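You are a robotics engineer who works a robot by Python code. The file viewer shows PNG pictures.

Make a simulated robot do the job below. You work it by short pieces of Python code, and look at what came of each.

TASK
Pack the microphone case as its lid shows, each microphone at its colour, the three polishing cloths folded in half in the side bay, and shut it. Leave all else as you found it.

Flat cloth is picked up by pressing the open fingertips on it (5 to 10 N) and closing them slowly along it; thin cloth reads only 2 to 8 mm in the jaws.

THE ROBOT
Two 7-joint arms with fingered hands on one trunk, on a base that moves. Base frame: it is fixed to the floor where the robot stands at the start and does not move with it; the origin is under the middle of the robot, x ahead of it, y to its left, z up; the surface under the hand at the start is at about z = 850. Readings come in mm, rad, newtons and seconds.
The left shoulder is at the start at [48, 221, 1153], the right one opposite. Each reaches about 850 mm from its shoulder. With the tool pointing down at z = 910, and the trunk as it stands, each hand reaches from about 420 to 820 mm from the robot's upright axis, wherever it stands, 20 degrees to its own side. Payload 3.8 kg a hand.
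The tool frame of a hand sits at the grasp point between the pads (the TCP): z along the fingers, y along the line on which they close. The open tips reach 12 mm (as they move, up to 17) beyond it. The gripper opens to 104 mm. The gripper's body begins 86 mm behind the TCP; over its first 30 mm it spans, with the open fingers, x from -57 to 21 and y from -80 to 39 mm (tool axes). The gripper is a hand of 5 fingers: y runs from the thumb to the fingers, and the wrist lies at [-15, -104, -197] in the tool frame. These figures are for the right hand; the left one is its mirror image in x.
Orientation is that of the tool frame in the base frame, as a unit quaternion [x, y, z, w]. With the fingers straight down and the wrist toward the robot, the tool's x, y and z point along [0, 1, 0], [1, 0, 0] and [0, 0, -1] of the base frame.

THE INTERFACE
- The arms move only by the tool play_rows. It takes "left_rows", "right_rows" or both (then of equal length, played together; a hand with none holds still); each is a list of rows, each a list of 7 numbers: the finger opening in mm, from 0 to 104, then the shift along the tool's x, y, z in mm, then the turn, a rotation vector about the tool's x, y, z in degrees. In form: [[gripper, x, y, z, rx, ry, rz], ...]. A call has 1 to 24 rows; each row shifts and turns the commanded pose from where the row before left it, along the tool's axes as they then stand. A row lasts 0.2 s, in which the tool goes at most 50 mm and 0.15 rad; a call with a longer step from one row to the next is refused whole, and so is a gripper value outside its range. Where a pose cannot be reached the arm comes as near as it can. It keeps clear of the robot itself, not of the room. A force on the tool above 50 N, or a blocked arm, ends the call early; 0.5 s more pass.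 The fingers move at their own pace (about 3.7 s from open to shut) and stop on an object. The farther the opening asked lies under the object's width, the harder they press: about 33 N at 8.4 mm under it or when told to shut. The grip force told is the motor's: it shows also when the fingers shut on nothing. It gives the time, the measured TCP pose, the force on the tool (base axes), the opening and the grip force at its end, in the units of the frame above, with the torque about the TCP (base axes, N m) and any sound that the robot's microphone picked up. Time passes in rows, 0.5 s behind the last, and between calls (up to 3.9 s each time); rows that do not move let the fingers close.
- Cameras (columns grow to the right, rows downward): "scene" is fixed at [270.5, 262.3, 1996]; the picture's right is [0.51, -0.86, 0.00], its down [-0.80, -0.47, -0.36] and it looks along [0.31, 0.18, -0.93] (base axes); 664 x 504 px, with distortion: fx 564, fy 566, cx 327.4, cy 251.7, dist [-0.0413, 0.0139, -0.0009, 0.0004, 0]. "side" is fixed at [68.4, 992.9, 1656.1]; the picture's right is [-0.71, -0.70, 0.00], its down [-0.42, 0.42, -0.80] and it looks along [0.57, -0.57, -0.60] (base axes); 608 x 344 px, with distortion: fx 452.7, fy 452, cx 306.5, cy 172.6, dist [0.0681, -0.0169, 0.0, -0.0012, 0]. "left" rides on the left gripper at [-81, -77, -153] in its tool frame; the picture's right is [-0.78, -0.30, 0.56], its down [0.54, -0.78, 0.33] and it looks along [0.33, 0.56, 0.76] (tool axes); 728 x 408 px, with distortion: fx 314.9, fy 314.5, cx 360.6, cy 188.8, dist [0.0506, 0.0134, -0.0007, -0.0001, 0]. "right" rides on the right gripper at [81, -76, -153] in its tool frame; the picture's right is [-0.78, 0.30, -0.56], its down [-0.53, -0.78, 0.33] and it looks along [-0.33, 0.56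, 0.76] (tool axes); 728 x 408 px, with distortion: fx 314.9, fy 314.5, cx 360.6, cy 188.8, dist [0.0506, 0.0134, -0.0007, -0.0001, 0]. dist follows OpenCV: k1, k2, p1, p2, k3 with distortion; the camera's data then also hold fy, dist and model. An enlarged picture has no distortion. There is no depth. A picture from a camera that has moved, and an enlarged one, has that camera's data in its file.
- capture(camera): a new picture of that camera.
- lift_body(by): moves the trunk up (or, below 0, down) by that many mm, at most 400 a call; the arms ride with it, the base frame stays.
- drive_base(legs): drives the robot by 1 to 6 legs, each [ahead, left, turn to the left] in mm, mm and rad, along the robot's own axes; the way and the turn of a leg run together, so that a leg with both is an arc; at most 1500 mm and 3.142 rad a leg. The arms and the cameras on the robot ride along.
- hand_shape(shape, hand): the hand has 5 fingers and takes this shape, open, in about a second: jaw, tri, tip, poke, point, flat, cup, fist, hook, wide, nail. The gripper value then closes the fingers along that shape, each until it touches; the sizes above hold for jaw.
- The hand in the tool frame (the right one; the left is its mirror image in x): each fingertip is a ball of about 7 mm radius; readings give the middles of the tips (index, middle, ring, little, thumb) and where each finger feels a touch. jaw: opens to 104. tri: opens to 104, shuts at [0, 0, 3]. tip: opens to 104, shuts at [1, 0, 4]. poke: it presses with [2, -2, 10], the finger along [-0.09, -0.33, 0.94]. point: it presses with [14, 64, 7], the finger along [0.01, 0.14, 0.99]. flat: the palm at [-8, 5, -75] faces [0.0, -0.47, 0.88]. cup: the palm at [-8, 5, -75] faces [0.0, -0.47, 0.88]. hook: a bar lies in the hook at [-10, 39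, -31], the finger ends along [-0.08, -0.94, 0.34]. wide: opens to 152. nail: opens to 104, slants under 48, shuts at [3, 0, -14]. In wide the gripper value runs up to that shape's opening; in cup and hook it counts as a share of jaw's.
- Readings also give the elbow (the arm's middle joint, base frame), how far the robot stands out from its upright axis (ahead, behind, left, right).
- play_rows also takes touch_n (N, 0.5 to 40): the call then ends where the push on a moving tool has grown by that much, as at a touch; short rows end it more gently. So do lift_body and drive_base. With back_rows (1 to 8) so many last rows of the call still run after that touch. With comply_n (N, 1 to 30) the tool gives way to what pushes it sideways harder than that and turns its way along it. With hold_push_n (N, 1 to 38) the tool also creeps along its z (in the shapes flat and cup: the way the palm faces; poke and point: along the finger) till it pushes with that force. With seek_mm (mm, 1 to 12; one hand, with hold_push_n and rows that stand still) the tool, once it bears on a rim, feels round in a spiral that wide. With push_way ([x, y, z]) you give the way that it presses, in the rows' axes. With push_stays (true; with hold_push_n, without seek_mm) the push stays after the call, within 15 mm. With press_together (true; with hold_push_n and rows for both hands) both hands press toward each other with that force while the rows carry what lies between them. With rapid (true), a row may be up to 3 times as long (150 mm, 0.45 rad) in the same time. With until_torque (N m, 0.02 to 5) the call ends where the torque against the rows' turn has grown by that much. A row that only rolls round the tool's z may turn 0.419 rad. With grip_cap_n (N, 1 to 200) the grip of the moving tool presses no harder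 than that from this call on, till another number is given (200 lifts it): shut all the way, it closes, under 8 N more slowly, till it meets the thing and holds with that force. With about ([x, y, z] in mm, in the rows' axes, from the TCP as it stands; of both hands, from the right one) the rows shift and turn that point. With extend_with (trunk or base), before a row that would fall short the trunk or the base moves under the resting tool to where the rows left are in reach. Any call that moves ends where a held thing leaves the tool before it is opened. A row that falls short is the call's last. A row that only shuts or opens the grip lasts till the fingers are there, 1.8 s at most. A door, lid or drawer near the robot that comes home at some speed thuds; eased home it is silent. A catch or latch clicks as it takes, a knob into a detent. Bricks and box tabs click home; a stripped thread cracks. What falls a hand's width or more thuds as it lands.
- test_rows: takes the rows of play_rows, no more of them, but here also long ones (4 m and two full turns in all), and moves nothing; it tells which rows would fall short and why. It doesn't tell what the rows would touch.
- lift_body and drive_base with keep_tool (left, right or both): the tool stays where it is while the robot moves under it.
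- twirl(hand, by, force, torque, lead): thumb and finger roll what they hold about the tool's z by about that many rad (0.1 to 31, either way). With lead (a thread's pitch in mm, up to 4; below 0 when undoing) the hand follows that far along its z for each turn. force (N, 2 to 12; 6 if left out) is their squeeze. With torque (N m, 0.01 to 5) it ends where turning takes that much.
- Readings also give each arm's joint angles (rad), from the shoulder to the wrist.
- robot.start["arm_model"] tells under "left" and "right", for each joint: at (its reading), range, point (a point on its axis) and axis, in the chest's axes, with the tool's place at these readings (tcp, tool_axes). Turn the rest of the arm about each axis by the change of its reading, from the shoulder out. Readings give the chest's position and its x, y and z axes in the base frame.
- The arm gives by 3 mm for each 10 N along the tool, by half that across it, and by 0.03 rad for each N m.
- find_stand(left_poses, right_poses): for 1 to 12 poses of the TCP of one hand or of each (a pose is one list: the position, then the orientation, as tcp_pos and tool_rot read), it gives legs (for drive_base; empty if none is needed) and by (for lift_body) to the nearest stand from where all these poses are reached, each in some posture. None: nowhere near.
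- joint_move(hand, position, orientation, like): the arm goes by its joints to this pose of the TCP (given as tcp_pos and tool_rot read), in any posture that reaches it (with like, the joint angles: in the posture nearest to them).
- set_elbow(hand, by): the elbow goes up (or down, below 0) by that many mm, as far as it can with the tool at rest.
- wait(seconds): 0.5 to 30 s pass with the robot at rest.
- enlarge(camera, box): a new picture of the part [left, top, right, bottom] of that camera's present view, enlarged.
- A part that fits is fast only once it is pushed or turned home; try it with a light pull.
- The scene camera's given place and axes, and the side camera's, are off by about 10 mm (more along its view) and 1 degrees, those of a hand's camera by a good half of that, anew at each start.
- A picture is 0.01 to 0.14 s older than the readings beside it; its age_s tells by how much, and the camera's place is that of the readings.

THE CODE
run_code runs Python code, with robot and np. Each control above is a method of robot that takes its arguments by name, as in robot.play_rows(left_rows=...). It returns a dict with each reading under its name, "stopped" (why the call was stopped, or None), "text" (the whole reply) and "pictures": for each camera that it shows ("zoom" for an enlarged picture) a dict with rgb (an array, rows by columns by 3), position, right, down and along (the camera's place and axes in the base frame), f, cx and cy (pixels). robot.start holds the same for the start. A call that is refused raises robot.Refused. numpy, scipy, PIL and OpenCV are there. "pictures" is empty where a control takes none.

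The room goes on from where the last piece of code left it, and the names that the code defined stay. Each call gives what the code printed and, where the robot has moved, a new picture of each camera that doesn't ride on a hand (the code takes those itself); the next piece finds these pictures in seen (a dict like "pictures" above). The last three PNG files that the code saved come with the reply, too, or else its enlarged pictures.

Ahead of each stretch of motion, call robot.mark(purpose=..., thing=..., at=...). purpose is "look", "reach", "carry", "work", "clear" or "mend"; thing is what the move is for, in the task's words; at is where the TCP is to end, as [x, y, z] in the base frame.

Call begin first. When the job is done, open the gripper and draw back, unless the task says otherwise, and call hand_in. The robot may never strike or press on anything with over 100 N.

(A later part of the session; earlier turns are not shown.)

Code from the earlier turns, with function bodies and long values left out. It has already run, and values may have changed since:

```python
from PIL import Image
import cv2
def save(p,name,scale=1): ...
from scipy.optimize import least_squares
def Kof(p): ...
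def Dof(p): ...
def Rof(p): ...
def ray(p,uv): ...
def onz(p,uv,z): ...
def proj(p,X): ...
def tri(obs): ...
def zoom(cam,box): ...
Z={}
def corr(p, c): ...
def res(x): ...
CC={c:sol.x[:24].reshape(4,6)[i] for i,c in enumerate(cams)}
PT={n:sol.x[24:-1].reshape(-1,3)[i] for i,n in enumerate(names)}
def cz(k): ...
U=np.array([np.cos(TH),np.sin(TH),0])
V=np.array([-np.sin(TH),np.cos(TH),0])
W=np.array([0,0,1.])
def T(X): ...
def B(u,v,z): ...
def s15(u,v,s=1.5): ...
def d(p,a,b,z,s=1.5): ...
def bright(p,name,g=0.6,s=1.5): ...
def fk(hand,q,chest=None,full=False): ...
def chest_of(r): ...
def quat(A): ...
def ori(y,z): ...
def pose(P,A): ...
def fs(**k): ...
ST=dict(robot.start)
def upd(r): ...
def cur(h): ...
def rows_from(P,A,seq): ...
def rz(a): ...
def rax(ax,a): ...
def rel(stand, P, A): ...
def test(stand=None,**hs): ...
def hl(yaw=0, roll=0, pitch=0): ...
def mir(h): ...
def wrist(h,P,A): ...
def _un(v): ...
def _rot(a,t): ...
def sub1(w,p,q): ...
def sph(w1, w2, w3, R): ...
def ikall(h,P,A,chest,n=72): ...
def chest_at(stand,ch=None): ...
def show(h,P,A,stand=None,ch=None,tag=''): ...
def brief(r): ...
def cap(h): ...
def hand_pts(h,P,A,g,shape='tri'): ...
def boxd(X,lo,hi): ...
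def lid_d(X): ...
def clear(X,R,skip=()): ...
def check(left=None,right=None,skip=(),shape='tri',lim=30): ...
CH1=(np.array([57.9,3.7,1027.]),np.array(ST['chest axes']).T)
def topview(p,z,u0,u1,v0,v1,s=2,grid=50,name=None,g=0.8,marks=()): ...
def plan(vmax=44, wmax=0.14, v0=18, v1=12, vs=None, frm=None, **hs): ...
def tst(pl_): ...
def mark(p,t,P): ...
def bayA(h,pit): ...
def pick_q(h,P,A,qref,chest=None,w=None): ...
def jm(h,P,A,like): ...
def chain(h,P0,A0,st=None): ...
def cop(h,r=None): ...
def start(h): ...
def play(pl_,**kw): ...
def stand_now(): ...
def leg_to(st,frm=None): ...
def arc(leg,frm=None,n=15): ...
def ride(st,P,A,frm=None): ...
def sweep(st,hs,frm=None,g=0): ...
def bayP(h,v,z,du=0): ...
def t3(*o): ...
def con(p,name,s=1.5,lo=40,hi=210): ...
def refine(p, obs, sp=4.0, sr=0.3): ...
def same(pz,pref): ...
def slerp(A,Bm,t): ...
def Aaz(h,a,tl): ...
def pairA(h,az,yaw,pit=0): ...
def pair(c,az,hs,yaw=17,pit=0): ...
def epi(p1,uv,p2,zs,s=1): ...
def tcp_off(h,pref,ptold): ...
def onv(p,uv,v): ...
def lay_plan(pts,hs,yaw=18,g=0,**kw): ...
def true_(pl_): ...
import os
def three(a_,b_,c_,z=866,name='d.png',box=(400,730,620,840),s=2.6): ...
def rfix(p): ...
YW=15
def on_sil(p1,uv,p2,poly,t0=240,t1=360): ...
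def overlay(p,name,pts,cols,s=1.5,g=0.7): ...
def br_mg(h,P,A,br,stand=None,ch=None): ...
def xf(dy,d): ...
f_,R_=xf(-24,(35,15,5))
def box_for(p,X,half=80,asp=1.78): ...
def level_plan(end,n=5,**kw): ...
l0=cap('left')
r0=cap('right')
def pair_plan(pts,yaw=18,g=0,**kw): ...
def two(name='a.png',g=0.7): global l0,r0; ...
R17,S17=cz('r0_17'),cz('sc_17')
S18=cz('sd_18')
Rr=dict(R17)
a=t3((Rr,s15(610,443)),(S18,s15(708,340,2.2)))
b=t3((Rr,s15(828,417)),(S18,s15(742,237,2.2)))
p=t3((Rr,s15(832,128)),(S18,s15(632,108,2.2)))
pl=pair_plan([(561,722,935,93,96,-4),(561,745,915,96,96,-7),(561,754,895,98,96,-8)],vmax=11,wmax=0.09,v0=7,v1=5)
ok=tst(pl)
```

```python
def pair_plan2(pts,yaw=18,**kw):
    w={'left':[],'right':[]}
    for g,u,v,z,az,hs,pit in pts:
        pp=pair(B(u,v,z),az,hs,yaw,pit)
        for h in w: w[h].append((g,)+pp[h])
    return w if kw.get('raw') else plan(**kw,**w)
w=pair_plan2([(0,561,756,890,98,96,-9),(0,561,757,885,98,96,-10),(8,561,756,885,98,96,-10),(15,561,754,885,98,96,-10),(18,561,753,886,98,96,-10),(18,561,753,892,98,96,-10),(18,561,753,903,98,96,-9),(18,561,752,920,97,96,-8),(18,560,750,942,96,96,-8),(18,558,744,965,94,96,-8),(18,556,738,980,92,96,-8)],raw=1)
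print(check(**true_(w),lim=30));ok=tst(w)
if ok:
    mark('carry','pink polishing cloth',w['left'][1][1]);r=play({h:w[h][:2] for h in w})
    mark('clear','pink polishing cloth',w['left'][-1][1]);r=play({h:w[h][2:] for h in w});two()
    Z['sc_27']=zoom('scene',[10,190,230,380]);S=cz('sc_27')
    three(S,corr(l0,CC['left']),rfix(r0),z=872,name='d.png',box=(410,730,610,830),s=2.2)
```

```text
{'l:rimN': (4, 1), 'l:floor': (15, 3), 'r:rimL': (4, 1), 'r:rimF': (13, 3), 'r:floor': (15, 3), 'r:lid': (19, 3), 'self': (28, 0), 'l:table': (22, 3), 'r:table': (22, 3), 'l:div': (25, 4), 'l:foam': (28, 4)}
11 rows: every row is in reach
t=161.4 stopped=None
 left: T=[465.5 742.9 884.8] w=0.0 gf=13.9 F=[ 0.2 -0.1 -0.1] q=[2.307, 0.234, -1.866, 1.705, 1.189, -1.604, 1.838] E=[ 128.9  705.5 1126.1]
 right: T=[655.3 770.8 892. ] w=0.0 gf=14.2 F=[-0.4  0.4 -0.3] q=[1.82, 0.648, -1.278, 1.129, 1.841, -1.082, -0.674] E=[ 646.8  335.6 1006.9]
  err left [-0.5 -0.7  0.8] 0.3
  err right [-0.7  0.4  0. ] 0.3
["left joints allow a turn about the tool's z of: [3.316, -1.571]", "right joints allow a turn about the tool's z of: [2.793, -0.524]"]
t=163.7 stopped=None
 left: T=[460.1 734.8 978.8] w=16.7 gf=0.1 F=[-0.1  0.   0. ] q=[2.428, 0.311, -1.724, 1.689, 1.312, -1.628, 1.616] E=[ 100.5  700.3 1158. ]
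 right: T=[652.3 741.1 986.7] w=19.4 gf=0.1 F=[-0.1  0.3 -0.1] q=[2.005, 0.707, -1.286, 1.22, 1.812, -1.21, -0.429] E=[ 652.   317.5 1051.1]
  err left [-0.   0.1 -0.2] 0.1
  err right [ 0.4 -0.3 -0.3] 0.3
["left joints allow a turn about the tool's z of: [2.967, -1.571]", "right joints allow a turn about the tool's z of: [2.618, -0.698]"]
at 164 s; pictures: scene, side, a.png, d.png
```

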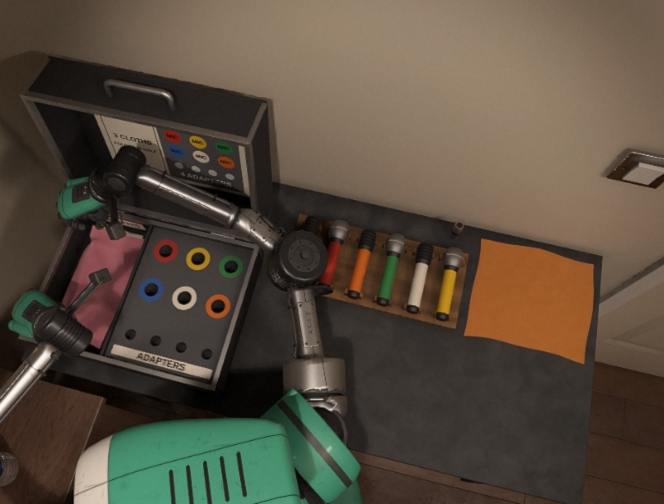

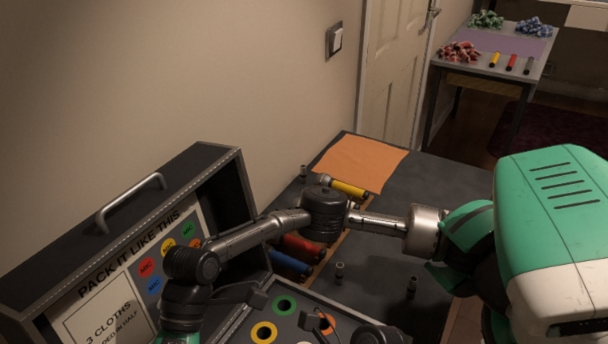

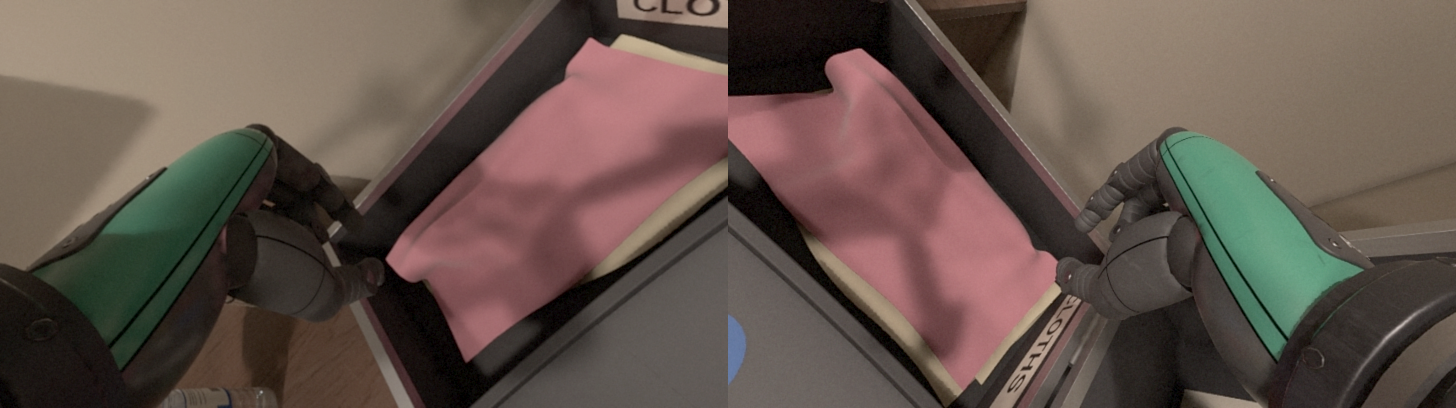

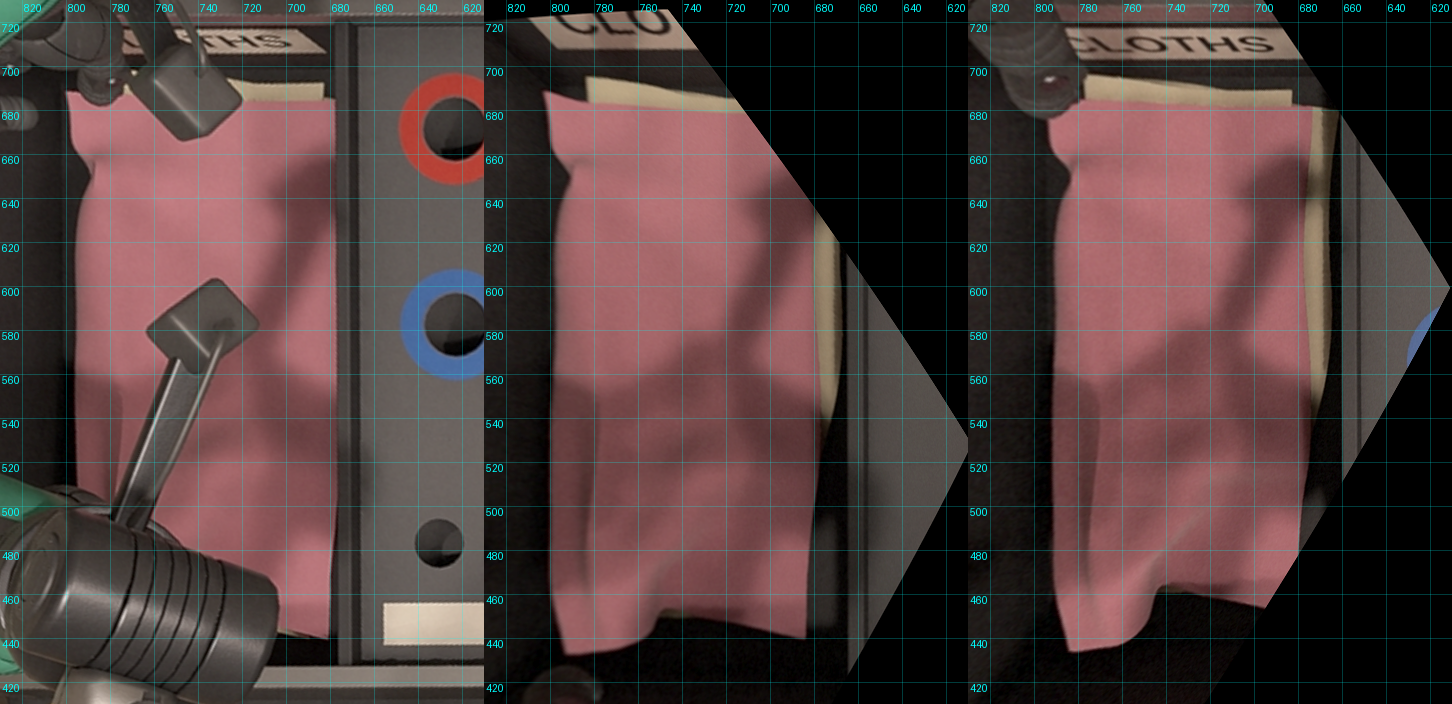

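```python
import linecache
ks=[k for k,v in linecache.cache.items() if len(v)>2 and any('hold_push_n' in l for l in v[2]) and not k.endswith('.py')]
print(ks)
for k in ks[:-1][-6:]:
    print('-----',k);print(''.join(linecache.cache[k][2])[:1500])
for st in((155,45,-20),(130,30,-10),(110,0,0),(165,60,-10),(165,55,0)):
    print(st,np.hypot(413-st[0],-256-st[1]).round())
    for h,(P_,A_) in pair(B(769,-154,858),0,97,17).items(): show(h,P_,A_,st,CH1)
```

```text
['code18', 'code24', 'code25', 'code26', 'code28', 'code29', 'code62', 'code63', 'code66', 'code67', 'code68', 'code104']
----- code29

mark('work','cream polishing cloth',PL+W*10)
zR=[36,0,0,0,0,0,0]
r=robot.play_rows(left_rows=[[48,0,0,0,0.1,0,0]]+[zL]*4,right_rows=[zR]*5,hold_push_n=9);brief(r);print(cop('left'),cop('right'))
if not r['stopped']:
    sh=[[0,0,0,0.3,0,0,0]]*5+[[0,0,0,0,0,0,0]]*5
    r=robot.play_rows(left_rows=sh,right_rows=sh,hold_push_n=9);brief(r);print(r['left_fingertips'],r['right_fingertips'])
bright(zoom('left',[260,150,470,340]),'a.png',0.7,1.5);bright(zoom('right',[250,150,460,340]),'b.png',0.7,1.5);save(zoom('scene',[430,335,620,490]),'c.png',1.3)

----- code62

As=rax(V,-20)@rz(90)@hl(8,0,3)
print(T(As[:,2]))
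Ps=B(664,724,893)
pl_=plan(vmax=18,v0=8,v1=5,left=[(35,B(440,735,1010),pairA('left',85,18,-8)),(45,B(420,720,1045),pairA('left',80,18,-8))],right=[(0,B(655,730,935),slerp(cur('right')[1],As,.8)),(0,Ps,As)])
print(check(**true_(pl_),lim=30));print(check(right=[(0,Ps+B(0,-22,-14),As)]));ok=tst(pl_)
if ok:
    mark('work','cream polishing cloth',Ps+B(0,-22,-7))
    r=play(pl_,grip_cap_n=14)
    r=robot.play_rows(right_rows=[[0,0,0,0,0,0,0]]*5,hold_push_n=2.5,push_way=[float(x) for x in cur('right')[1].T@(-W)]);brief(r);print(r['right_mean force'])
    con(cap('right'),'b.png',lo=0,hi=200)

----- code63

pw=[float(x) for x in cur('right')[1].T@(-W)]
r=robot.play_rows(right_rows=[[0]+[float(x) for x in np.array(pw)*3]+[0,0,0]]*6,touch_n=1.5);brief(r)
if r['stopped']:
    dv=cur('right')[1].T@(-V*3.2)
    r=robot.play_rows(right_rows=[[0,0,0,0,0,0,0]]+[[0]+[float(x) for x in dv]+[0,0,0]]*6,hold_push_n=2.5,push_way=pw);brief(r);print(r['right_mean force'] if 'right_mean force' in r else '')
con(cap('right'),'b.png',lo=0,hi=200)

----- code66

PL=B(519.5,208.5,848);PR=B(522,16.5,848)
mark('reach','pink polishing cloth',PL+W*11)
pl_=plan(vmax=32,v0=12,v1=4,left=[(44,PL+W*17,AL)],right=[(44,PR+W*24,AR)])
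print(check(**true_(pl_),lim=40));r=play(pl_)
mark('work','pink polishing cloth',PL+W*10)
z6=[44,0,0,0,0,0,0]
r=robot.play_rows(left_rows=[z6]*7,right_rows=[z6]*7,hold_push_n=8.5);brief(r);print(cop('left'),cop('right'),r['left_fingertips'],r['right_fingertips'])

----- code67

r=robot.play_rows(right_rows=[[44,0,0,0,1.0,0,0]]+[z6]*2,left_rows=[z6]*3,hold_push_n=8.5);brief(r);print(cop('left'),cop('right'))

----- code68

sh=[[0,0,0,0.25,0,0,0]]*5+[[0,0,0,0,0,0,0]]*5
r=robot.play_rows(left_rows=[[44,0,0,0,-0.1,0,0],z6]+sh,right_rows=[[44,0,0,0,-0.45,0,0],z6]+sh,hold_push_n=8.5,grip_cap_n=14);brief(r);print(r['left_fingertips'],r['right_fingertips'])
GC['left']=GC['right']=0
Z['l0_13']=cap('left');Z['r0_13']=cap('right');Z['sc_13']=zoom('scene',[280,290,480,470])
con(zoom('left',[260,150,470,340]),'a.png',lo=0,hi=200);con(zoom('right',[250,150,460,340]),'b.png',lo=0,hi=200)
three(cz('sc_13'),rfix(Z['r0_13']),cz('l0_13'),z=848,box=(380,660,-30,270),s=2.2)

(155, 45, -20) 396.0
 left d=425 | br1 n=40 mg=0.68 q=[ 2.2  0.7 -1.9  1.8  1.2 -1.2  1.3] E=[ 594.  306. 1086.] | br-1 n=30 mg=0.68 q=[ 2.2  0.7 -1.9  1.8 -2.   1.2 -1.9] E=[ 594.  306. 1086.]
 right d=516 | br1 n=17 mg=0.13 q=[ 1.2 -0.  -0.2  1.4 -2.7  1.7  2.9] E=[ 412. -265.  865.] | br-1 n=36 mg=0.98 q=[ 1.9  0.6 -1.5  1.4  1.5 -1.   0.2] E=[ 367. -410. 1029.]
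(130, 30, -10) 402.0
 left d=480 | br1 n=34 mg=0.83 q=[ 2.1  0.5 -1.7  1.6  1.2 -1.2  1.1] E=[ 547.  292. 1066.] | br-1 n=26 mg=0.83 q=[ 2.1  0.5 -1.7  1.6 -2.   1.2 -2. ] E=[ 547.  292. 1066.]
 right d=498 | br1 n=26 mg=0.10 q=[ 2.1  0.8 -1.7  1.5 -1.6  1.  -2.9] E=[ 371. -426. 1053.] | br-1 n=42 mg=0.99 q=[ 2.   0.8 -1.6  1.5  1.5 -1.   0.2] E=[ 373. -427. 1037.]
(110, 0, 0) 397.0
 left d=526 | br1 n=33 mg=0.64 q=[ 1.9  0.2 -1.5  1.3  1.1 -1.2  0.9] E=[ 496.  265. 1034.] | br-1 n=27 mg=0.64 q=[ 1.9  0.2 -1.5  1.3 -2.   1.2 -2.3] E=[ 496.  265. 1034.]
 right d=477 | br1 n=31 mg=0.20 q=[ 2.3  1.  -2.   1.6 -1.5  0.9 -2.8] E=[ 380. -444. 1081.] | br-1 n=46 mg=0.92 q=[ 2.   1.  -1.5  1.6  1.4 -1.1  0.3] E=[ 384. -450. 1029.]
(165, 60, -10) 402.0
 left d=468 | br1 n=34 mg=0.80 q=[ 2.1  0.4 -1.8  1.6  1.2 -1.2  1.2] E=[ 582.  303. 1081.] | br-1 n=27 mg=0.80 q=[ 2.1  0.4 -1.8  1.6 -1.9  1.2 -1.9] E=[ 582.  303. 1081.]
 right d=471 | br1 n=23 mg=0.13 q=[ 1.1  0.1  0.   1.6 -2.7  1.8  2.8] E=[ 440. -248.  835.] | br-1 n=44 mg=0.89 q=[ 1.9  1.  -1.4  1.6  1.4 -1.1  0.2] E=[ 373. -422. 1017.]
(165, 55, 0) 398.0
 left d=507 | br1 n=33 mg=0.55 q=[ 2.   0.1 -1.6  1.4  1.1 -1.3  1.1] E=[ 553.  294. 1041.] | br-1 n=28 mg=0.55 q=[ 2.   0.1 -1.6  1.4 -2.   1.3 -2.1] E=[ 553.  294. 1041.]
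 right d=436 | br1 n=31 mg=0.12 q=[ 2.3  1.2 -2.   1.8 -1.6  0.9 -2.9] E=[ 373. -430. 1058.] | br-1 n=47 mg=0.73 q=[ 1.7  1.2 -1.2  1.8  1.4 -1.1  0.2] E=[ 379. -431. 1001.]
at 164 s; pictures: none, as the robot has not moved
```

```python
ORST=(165,60,-10)
pre=pair(B(655,-110,1000),0,97,17)
now=stand_now()
tgt={h:ride(now,*pre[h],ORST) for h in pre};print({h:T(tgt[h][0]) for h in tgt})
pl=plan(vmax=36,left=[(36,)+tgt['left']],right=[(36,)+tgt['right']]);tst(pl);print(check(**true_(pl),lim=50))
lg=sweep(ORST,tgt,g=36)
for h in pre: show(h,*pre[h],ORST,CH1)
Z['sc_28']=zoom('scene',[440,220,620,380]);S=cz('sc_28');Z['sd_28']=zoom('side',[290,120,430,200])
topview(S,849,630,910,-310,0,s=3,grid=20,name='a.png');topview(cz('sd_28'),849,630,910,-310,0,s=3,grid=20,name='b.png')
```

```text
{'left': array([403. , 678.6, 999. ]), 'right': array([ 580.6,  600.5, 1007. ])}
6 rows: every row is in reach
{'l:rimN': (44, 0), 'r:lid': (30, 0), 'self': (23, 2)}
leg [ -57.6 -204.7   -1.2]
{'l:foam': (68, 6), 'l:rimN': (56, 0), 'l:div': (61, 1), 'r:foam': (76, 4), 'r:div': (71, 0), 'self': (27, 0), 'r:rimR': (64, 4), 'r:rimF': (64, 4), 'r:lid': (5, 4), 'l:rimR': (56, 6), 'l:lid': (67, 7), 'l:rimF': (79, 7), 'l:ad2': (78, 8)}
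base max v 565.0 to leg 85.0
 left d=394 | br1 n=15 mg=0.52 q=[ 2.4  0.6 -1.6  2.   1.5 -1.5  1.3] E=[ 542.  357. 1150.] | br-1 n=15 mg=0.52 q=[ 2.4  0.6 -1.6  2.  -1.7  1.5 -1.8] E=[ 542.  357. 1150.]
 right d=396 | br1 n=26 mg=0.31 q=[ 2.   1.1 -1.2  2.  -1.6  1.5 -2.7] E=[ 336. -439. 1051.] | br-1 n=28 mg=0.55 q=[ 2.   1.1 -1.2  2.   1.6 -1.5  0.4] E=[ 336. -439. 1051.]
at 164 s; pictures: scene, side, a.png, b.png
```

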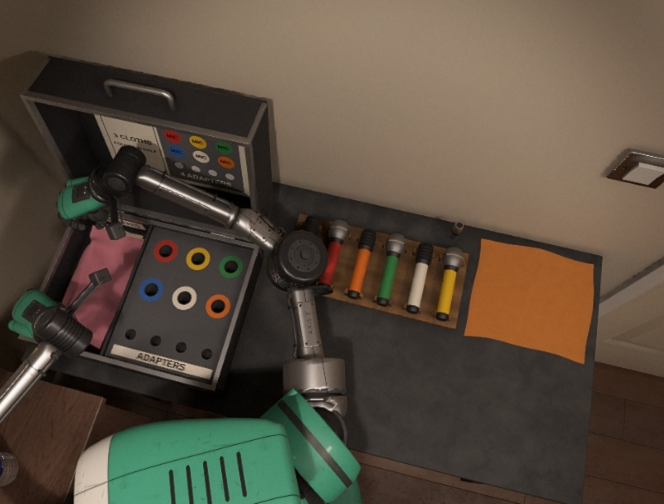

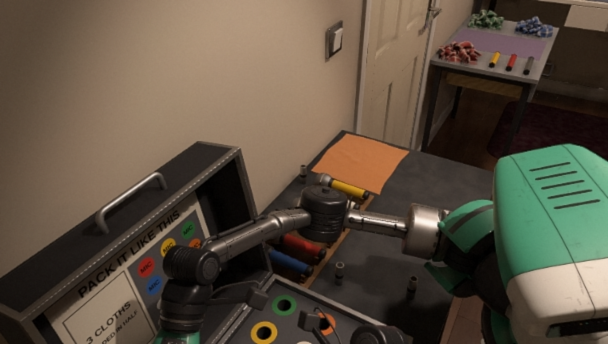

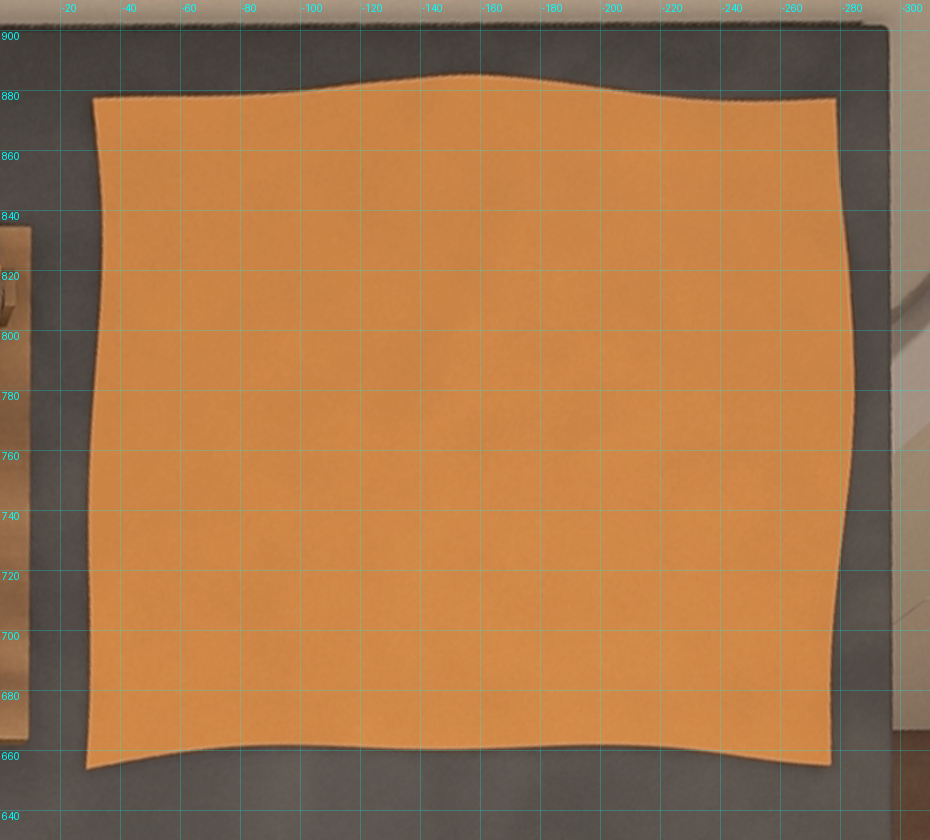

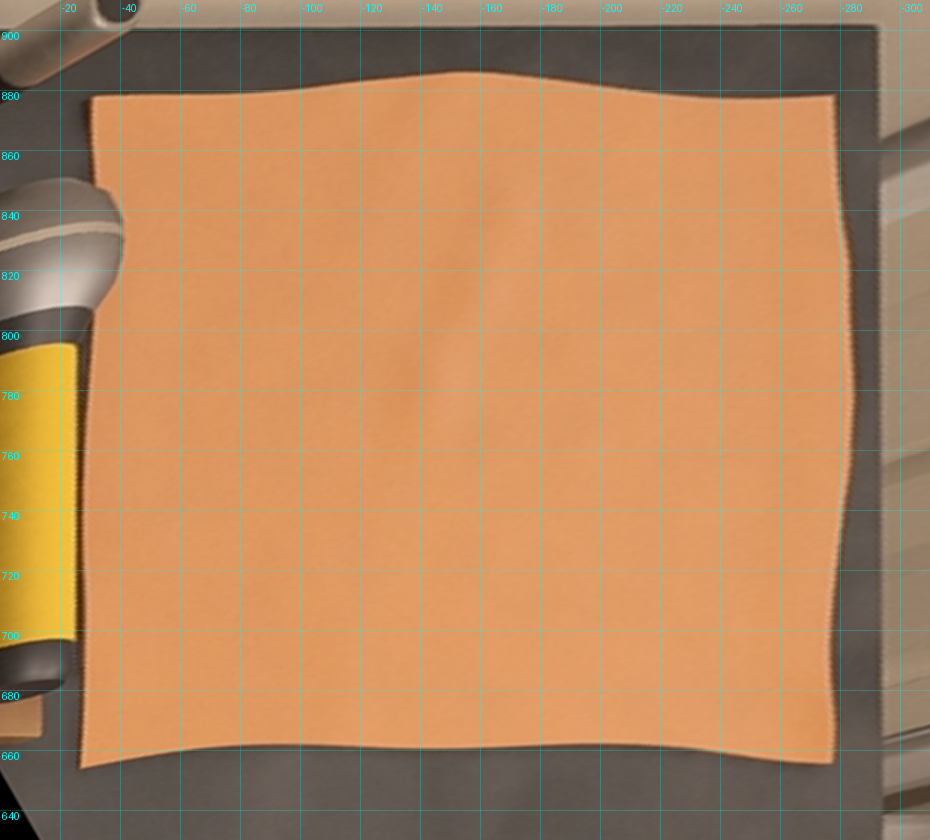

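```python
pre=pair(B(622,-80,1000),0,97,17)
tgt={h:ride(now,*pre[h],ORST) for h in pre};print({h:T(tgt[h][0]) for h in tgt})
pl=plan(vmax=36,left=[(36,)+tgt['left']],right=[(36,)+tgt['right']]);ok=tst(pl);print(check(**true_(pl),lim=50))
lg=sweep(ORST,tgt,g=36)
c=check(**{h:[(36,)+ride(s_,P_,A_) for s_ in arc(lg)] for h,(P_,A_) in tgt.items()},lim=80)
if ok and c.get('r:lid',(99,))[0]>30:
    mark('reach','orange polishing cloth',B(769,-57,858));r=play(pl);r=robot.drive_base(legs=[lg]);brief(r);print(stand_now());two()
```

```text
{'left': array([362.3, 660.4, 999. ]), 'right': array([ 539.9,  582.4, 1007. ])}
7 rows: every row is in reach
{'l:rimN': (42, 1), 'r:lid': (32, 0), 'self': (23, 2)}
leg [ -57.6 -204.7   -1.2]
{'l:foam': (68, 6), 'l:rimN': (56, 1), 'l:div': (61, 1), 'r:foam': (76, 4), 'r:div': (77, 0), 'self': (27, 0), 'r:rimR': (64, 4), 'r:lid': (38, 4), 'r:rimF': (71, 4), 'l:rimR': (56, 6), 'l:ad2': (78, 8)}
base max v 565.0 to leg 85.0
t=165.5 stopped=None
 left: T=[361.5 660.6 999.2] w=32.7 gf=0.1 F=[ 0.2  0.  -0.2] q=[2.452, 0.716, -1.536, 2.145, 1.529, -1.522, 1.33] E=[ -16.3  720.6 1147.1]
 right: T=[ 539.3  582.6 1007.4] w=35.3 gf=0.1 F=[-0.1  0.2 -0.5] q=[2.192, 1.086, -1.311, 2.096, 1.616, -1.412, 0.597] E=[ 667.3  201.8 1072.9]
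  err left [-0.7  0.2  0.2] 0.2
  err right [-0.6  0.2  0.4] 0.2
["left joints allow a turn about the tool's z of: [3.665, -2.443]", "right joints allow a turn about the tool's z of: [2.793, -2.618]"]
t=168.9 stopped=None
 left: T=[625.8  21.5 999.6] w=33.1 gf=0.1 F=[-0.  -0.1  0.1] q=[2.452, 0.712, -1.536, 2.14, 1.531, -1.524, 1.33] E=[ 528.2  390.2 1147.2]
 right: T=[ 626.4 -172.9 1008.1] w=35.3 gf=0.0 F=[ 0.2  0.  -0.2] q=[2.192, 1.086, -1.311, 2.091, 1.62, -1.412, 0.592] E=[ 329.7 -443.7 1073. ]
(np.float64(165.83817697012773), np.float64(58.66190466754892), np.float64(-9.84123893063944))
at 169 s; pictures: scene, side, a.png
```

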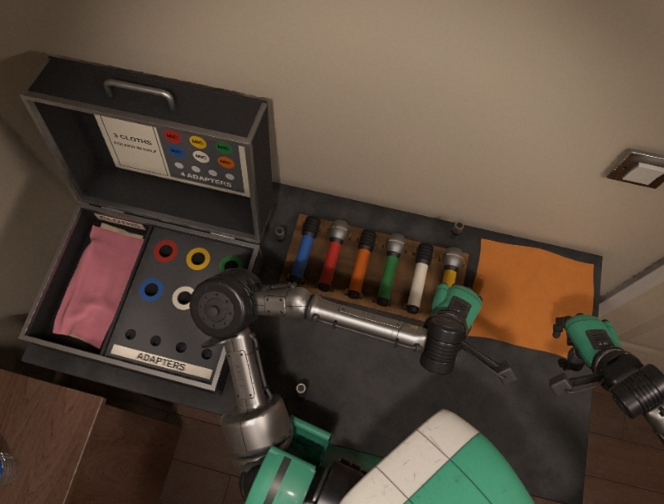

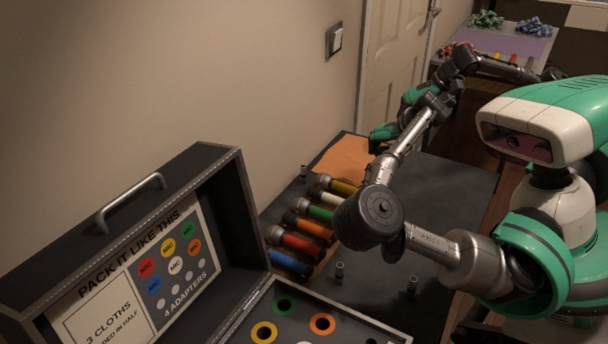

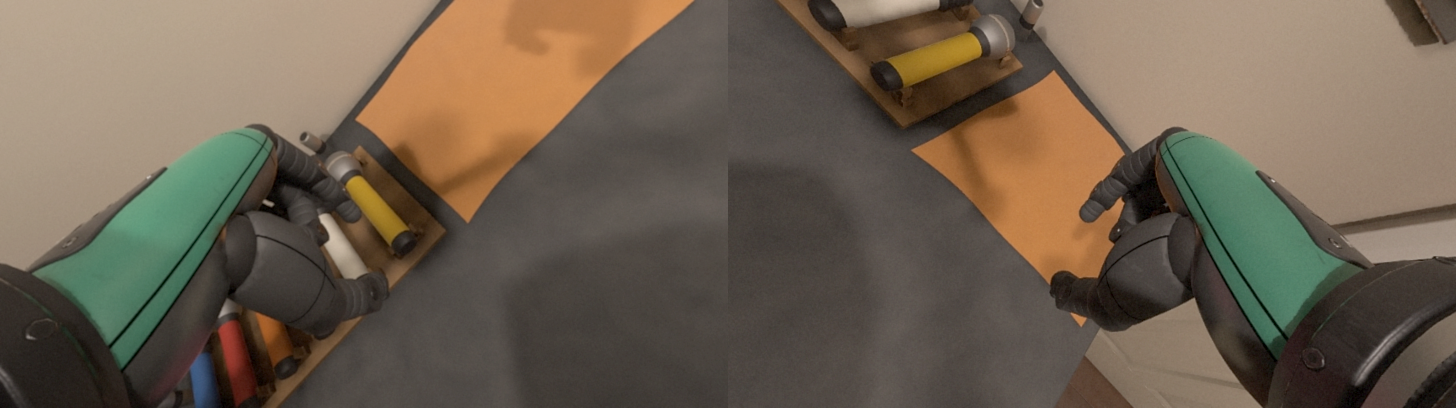

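```python
print(YW)
AL=hl(-16,0,0.3);AR=hl(16,0,0.2)
PL=B(767,-56,848);PR=B(767,-254,848)
pl=plan(vmax=38,v0=14,v1=8,left=[(38,B(725,-40,955),AL),(38,PL+W*36,AL)],right=[(38,B(725,-236,963),AR),(38,PR+W*43,AR)])
ok=tst(pl);print(check(**true_(pl),lim=40))
if ok:
    mark('reach','orange polishing cloth',PL+W*11);r=play(pl);two()
    Z['l0_29']=l0;Z['r0_29']=r0;Z['sc_29']=zoom('scene',[440,200,660,380]);Z['sd_29']=zoom('side',[290,80,450,200])
    cs=[PT[k] for k in('O_FL','O_FR','O_NL','O_NR','tray_NR','tray_FR')]
    overlay(cz('l0_29'),'b.png',cs,['cyan']*6);overlay(cz('r0_29'),'c.png',cs,['cyan']*6)
```

```text
15
8 rows: every row is in reach
{'self': (24, 2), 'l:table': (21, 7), 'r:table': (20, 7), 'l:mh_yellow': (34, 7), 'l:tray': (39, 7)}
t=171.0 stopped=None
 left: T=[767.3 -57.6 883.2] w=34.6 gf=0.2 F=[-0.2 -0.5 -0.2] q=[2.182, 0.41, -1.74, 1.642, 1.25, -1.243, 1.213] E=[ 579.8  301.4 1094.8]
 right: T=[ 767.5 -254.9  890.4] w=37.2 gf=0.1 F=[ 0.2  0.6 -0.2] q=[1.936, 0.955, -1.442, 1.625, 1.47, -1.115, 0.237] E=[ 373.7 -428.1 1031. ]
  err left [ 0.3 -1.6 -0.8] 0.3
  err right [ 0.5 -0.9 -0.6] 0.3
["left joints allow a turn about the tool's z of: [2.094, -1.745]", "right joints allow a turn about the tool's z of: [2.618, -1.571]"]
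at 171 s; pictures: scene, side, a.png, b.png, c.png
```

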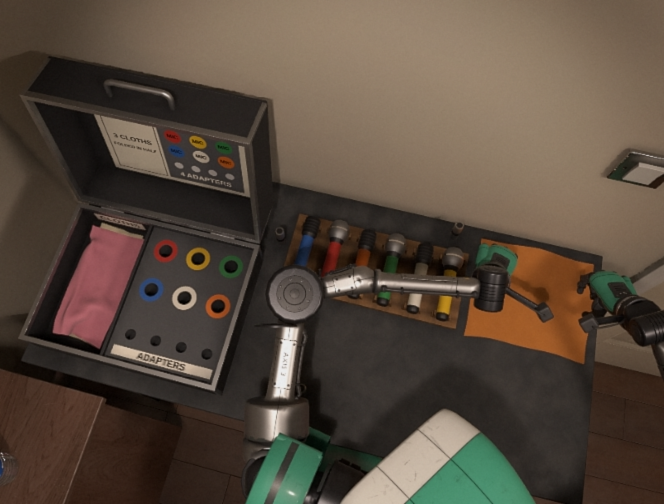

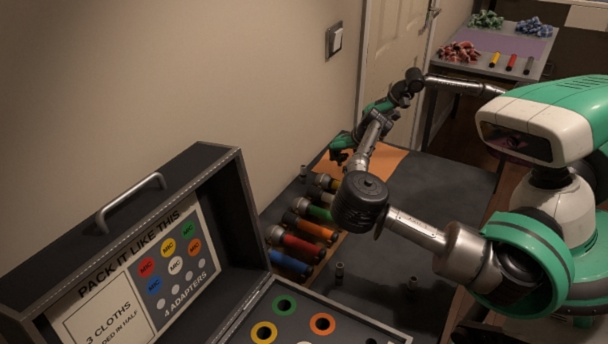

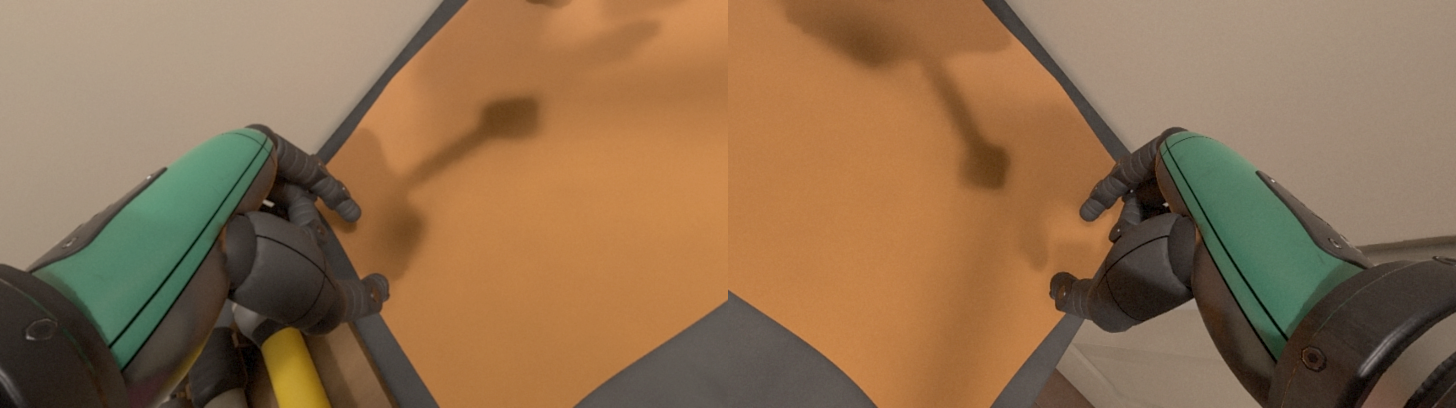

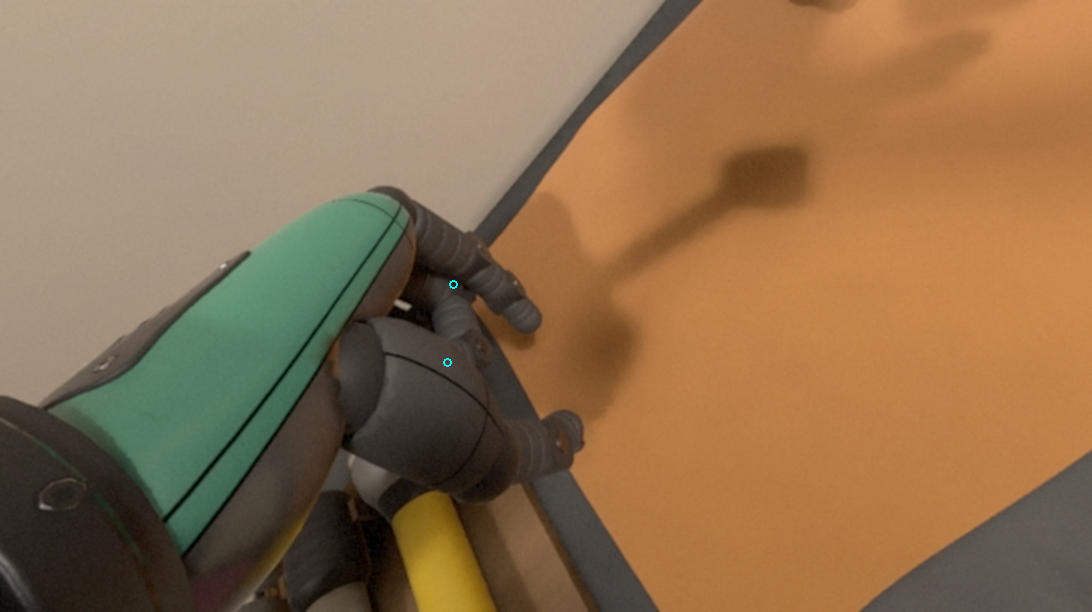

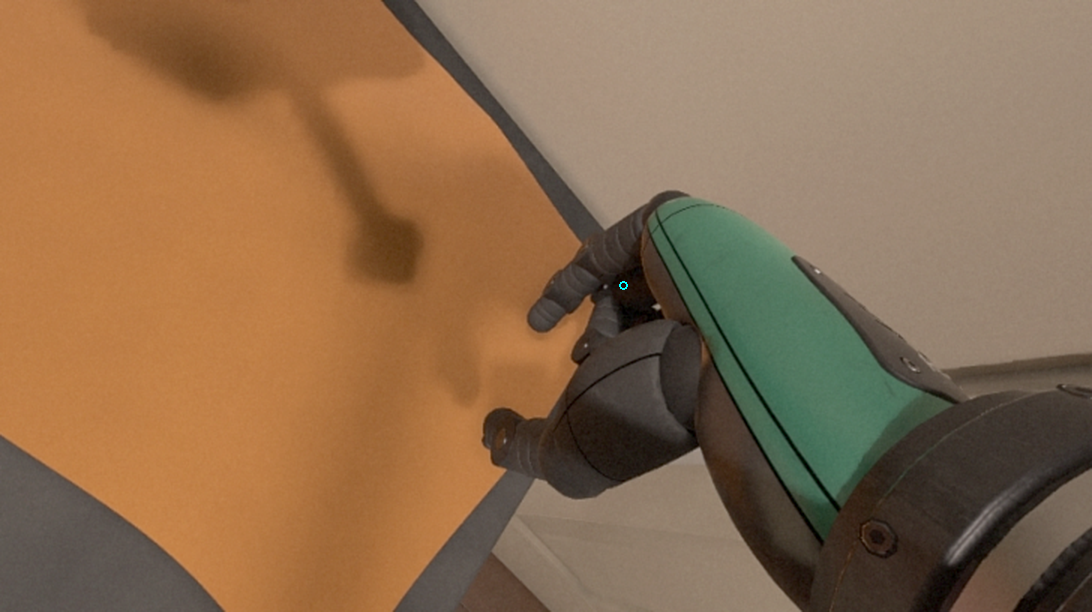

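```python
from scipy.spatial import cKDTree
def omask(rgb):
    x=rgb.astype(float);return ((x[...,0]-x[...,2])/(x[...,0]+10)>0.36)
im,uu,vv=topview(cz('sc_28'),850,630,910,-310,-20,s=4)
m=omask(im).astype(np.uint8);cn=max(cv2.findContours(m,cv2.RETR_EXTERNAL,cv2.CHAIN_APPROX_NONE)[0],key=len)[:,0]
OUTL=np.c_[uu[cn[:,1]],vv[cn[:,0]]];tree=cKDTree(OUTL)
def fit_outline(p,dz0):
    x=p['rgb'].astype(float);m=omask(p['rgb']).astype(np.uint8);m=cv2.morphologyEx(m,cv2.MORPH_OPEN,np.ones((3,3)))
    cn=max(cv2.findContours(m,cv2.RETR_EXTERNAL,cv2.CHAIN_APPROX_NONE)[0],key=cv2.contourArea)[:,0].astype(float)
    cn=cn[(cn[:,0]>2)&(cn[:,0]<725)&(cn[:,1]>2)&(cn[:,1]<405)][::2]
    ds=np.array([ray(p,q)[1] for q in cn]);o=p['position']
    def f(c):
        oo=o+B(*c);X=oo+ds*((850-oo[2])/ds[:,2])[:,None];return tree.query(np.c_[X@U,X@V])[0]
    s=least_squares(f,[0,0,dz0],loss='cauchy',f_scale=1.0,diff_step=None,x_scale=1,method='trf',jac='3-point')
    from scipy.optimize import minimize
    s=minimize(lambda c:np.log1p((f(c)/1.2)**2).sum(),s.x,method='Nelder-Mead',options=dict(initial_simplex=s.x+np.r_[[[0,0,0]],np.eye(3)*2]))
    e=f(s.x);print(np.round(s.x,1),'inl',(e<1.5).mean().round(2),np.median(e).round(2));return s.x
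oL=fit_outline(cz('l0_29'),1);oR=fit_outline(cz('r0_29'),-7)
for h,k in(('left','l0_29'),('right','r0_29')):
    P_,A_=cur(h);ft=np.array(ST[h+'_fingertips'])[[0,4]];print(h,ft,[((proj(cz(k),P_+A_@x)+.5)*1.5).round() for x in ft],[T(P_+A_@x) for x in ft])
```

```text
[2.7 1.1 1. ] inl 0.68 0.39
[2.5 0.3 1.6] inl 0.49 1.85
left [[  0.8  26.    3.4]
 [ -0.1 -26.1   3.5]] [array([527., 323.]), array([568., 438.])] [array([792.5, -64. , 879.6]), array([742.2, -50.4, 879.9])]
right [[ -0.1  26.2   4.3]
 [  0.  -26.1   2.7]] [array([558., 321.]), array([519., 436.])] [array([ 792.6, -247.7,  886. ]), array([ 742.4, -262.2,  887.8])]
at 171 s; pictures: none, as the robot has not moved
```

```python
def fit6(p,c0=np.zeros(6),keep=None,zc=850,tree_=None,maskf=None):
    tr=tree_ or tree
    m=(maskf or omask)(p['rgb']).astype(np.uint8);m=cv2.morphologyEx(m,cv2.MORPH_OPEN,np.ones((3,3)))
    cn=max(cv2.findContours(m,cv2.RETR_EXTERNAL,cv2.CHAIN_APPROX_NONE)[0],key=cv2.contourArea)[:,0].astype(float)
    cn=cn[(cn[:,0]>2)&(cn[:,0]<725)&(cn[:,1]>2)&(cn[:,1]<405)]
    if keep is not None: cn=cn[keep(cn)]
    n=cv2.undistortPoints(cn[:,None,:],Kof(p),Dof(p))[:,0];n=np.c_[n,np.ones(len(n))]
    def f(c):
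        q=corr(p,c);ds=n@Rof(q);o=q['position'];X=o+ds*((zc-o[2])/ds[:,2])[:,None];return tr.query(np.c_[X@U,X@V])[0]
    from scipy.optimize import minimize
    best=None
    for k in range(6):
        x0=(c0 if best is None else best.x)+np.random.randn(6)*[2,2,2,.3,.3,.3]*(k>0)
        s=minimize(lambda c:np.log1p((f(c)/1.0)**2).mean()*30+((c[:3]/6)**2).sum()+((c[3:]/0.6)**2).sum(),x0,method='Powell')
        if best is None or s.fun<best.fun: best=s
    e=f(best.x);q=corr(p,best.x);print(T(q['position']-p['position']),np.round(best.x[3:],2),'inl',(e<1.5).mean().round(2),np.median(e).round(2));return q
qL=fit6(cz('l0_29'),keep=lambda c:~((c[:,0]<395)&(c[:,1]>155)&(c[:,1]<325)))
qR=fit6(cz('r0_29'),keep=lambda c:~((c[:,0]>315)&(c[:,1]>150)&(c[:,1]<325)))
Z['l0_30']=zoom('left',[300,180,440,330]);Z['r0_30']=zoom('right',[290,180,430,330])
ims=[]
for h,k,q in(('left','l0_30',qL),('right','r0_30',qR)):
    P_,A_=cur(h);ft=[P_+A_@x for x in np.array(ST[h+'_fingertips'])[[0,4]]]
    overlay(cz(k),'t.png',ft,['cyan']*2,s=1.5);ims.append(Image.open('t.png').copy())
I=Image.new('RGB',(ims[0].width*2,ims[0].height));I.paste(ims[0],(0,0));I.paste(ims[1],(ims[0].width,0));I.save('a.png');os.remove('t.png');print(ims[0].size)
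```

```text
[2.4 1.5 0.7] [ 0.1  0.  -0.2] inl 1.0 0.15
[ 2.1 -0.4  1.2] [ 0.1 -0.   0.1] inl 1.0 0.16
(1092, 613)
at 171 s; pictures: none, as the robot has not moved
```

```python
I=Image.new('RGB',(1400,613));I.paste(ims[0].crop((200,0,900,613)),(0,0));I.paste(ims[1].crop((200,0,900,613)),(700,0));I.save('e.png')
```

```text
at 171 s; pictures: e.png
```

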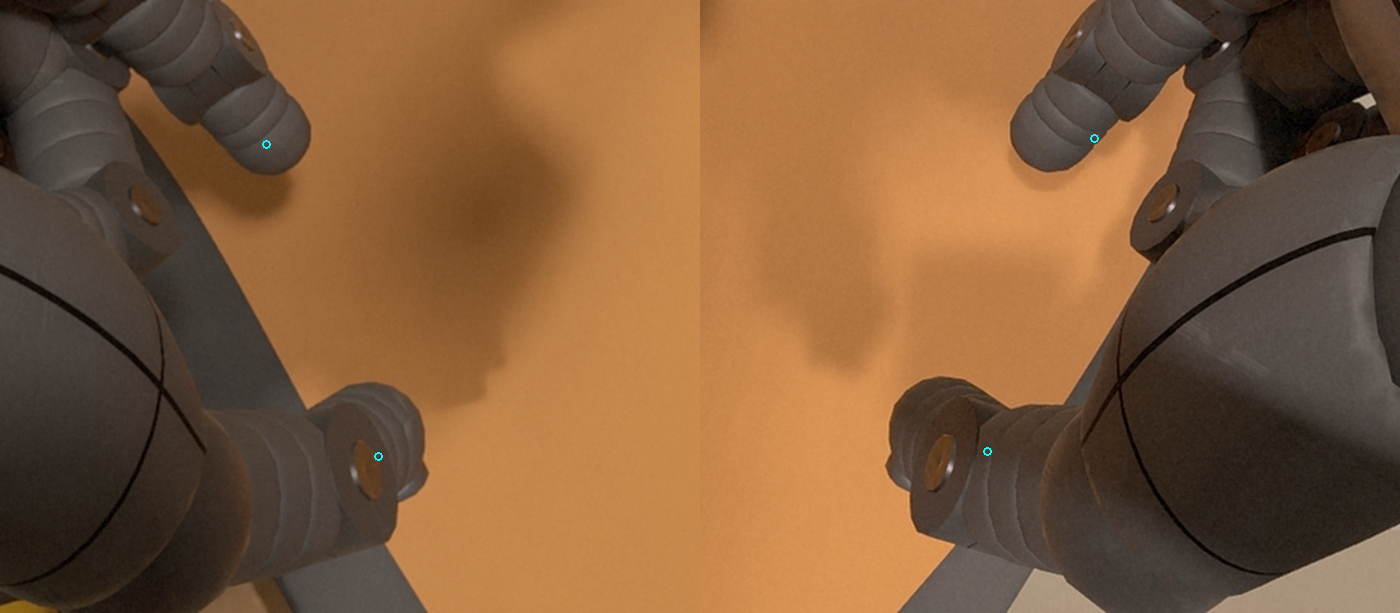

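```python
for h,k,q,px,z in(('left','l0_30',qL,[(471,134),(572,433)],880.5),('right','r0_30',qR,[(550,131),(441,428)],880)):
    pz=same(Z[k],q);X=[onz(pz,s15(*x),z) for x in px];print(h,[T(x) for x in X],'mid',T((X[0]+X[1])/2),'told',T(cur(h)[0]),np.linalg.norm(X[0]-X[1]))
```

```text
left [array([795.6, -64.5, 880.5]), array([747.8, -50.3, 880.5])] mid [771.7 -57.4 880.5] told [767.3 -57.6 883.2] 49.89415475068858
right [array([ 794.8, -243.2,  880. ]), array([ 746.3, -258.2,  880. ])] mid [ 770.6 -250.7  880. ] told [ 767.5 -254.9  890.4] 50.760546955760766
at 171 s; pictures: none, as the robot has not moved
```

```python
PL=B(763.5,-56,848);PR=B(764,-257,848)
AL=hl(-16,0,0.3);AR=hl(16,0,0.6)
mark('work','orange polishing cloth',PL+W*10)
pl=plan(vmax=12,v0=8,v1=4,left=[(38,PL+W*16,AL)],right=[(38,PR+W*23,AR)]);r=play(pl)
z6=[38,0,0,0,0,0,0]
r=robot.play_rows(left_rows=[z6]*7,right_rows=[z6]*7,hold_push_n=8.5);brief(r);print(cop('left'),cop('right'),r['left_fingertips'],r['right_fingertips'],r.get('left_touch'),r.get('right_touch'))
```

```text
t=172.0 stopped=None
 left: T=[763.4 -55.9 864.6] w=34.6 gf=0.0 F=[ 0.  -0.2  0. ] q=[2.152, 0.428, -1.756, 1.679, 1.204, -1.222, 1.253] E=[ 582.   305.1 1086. ]
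 right: T=[ 763.6 -256.6  870.8] w=37.2 gf=0.1 F=[ 0.1  0.1 -0.1] q=[1.902, 0.97, -1.452, 1.648, 1.443, -1.089, 0.257] E=[ 369.9 -430.  1024.1]
  err left [-0.1  0.1  0.6] 0.4
  err right [-0.4  0.4 -0.2] 0.3
["left joints allow a turn about the tool's z of: [2.269, -1.92]", "right joints allow a turn about the tool's z of: [2.618, -1.571]"]
t=173.9 stopped=None
 left: T=[761.8 -55.6 857.7] w=38.4 gf=9.7 F=[-2.5  1.3  8.5] q=[2.136, 0.428, -1.759, 1.681, 1.189, -1.213, 1.26] E=[ 582.7  304.8 1082. ]
 right: T=[ 763.2 -256.4  866.5] w=35.7 gf=0.0 F=[ 0.9 -0.6  8. ] q=[1.887, 0.977, -1.45, 1.655, 1.429, -1.068, 0.26] E=[ 368.5 -430.9 1020.9]
(np.float64(-8.5), array([ -0.1, -24.7])) (np.float64(-8.0), array([-2.1, 25.1])) [[-1.3, 24.5, 2.8], [8.9, -3.3, -48.0], [24.7, -7.5, -55.9], [36.3, -8.2, -62.5], [0.8, -26.1, 3.7]] [[-0.1, 26.2, 4.3], [-8.0, -3.9, -47.0], [-25.7, -7.5, -56.0], [-36.4, -7.6, -62.3], [-0.5, -27.0, 3.1]] None [[2.8, 28.3, 13.6], None, None, None, None]
at 174 s; pictures: scene, side
```

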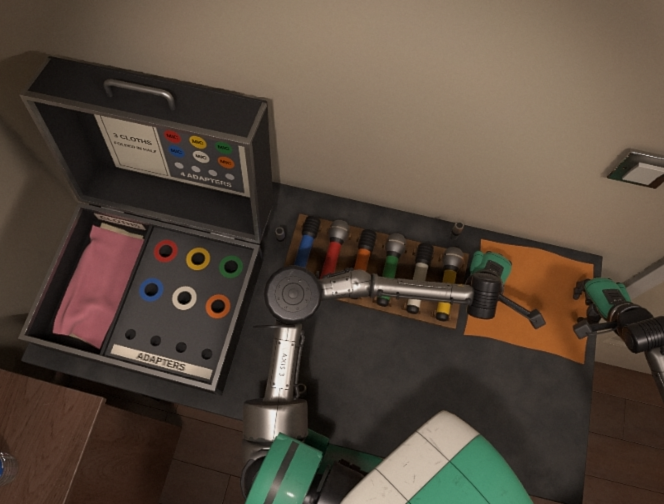

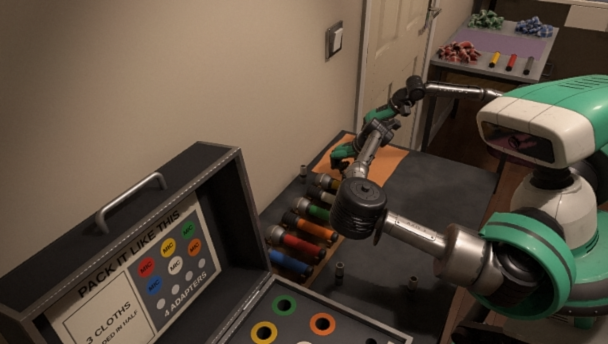

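```python
r=robot.play_rows(left_rows=[[38,0,0,0,1.1,0,0]]+[z6]*2,right_rows=[[38,0,0,0,-1.0,0,0]]+[z6]*2,hold_push_n=8.5);brief(r);print(cop('left'),cop('right'),r['left_fingertips'],r['right_fingertips'],r.get('left_touch'),r.get('right_touch'))
```

```text
t=175.5 stopped=None
 left: T=[761.  -56.  858.3] w=39.9 gf=0.1 F=[-2.6  0.6  9.2] q=[2.135, 0.422, -1.758, 1.672, 1.199, -1.22, 1.25] E=[ 582.8  303.9 1081.9]
 right: T=[ 760.3 -257.2  865.5] w=31.9 gf=0.1 F=[-3.8 -1.1  7.8] q=[1.881, 0.988, -1.45, 1.667, 1.424, -1.061, 0.265] E=[ 365.9 -433.1 1021.1]
(np.float64(-9.2), array([ 4.4, 19.6])) (np.float64(-7.8), array([ -2.8, -39.2])) [[0.6, 25.1, 4.3], [7.9, -4.5, -47.2], [25.5, -7.1, -55.0], [36.3, -8.2, -62.5], [0.2, -31.8, 3.5]] [[0.5, 15.9, 1.9], [-8.3, -3.7, -51.3], [-25.6, -7.1, -58.9], [-35.4, -7.9, -64.9], [0.0, -21.6, 1.3]] [[-2.4, 27.9, 12.6], None, None, None, None] None
at 176 s; pictures: scene, side
```

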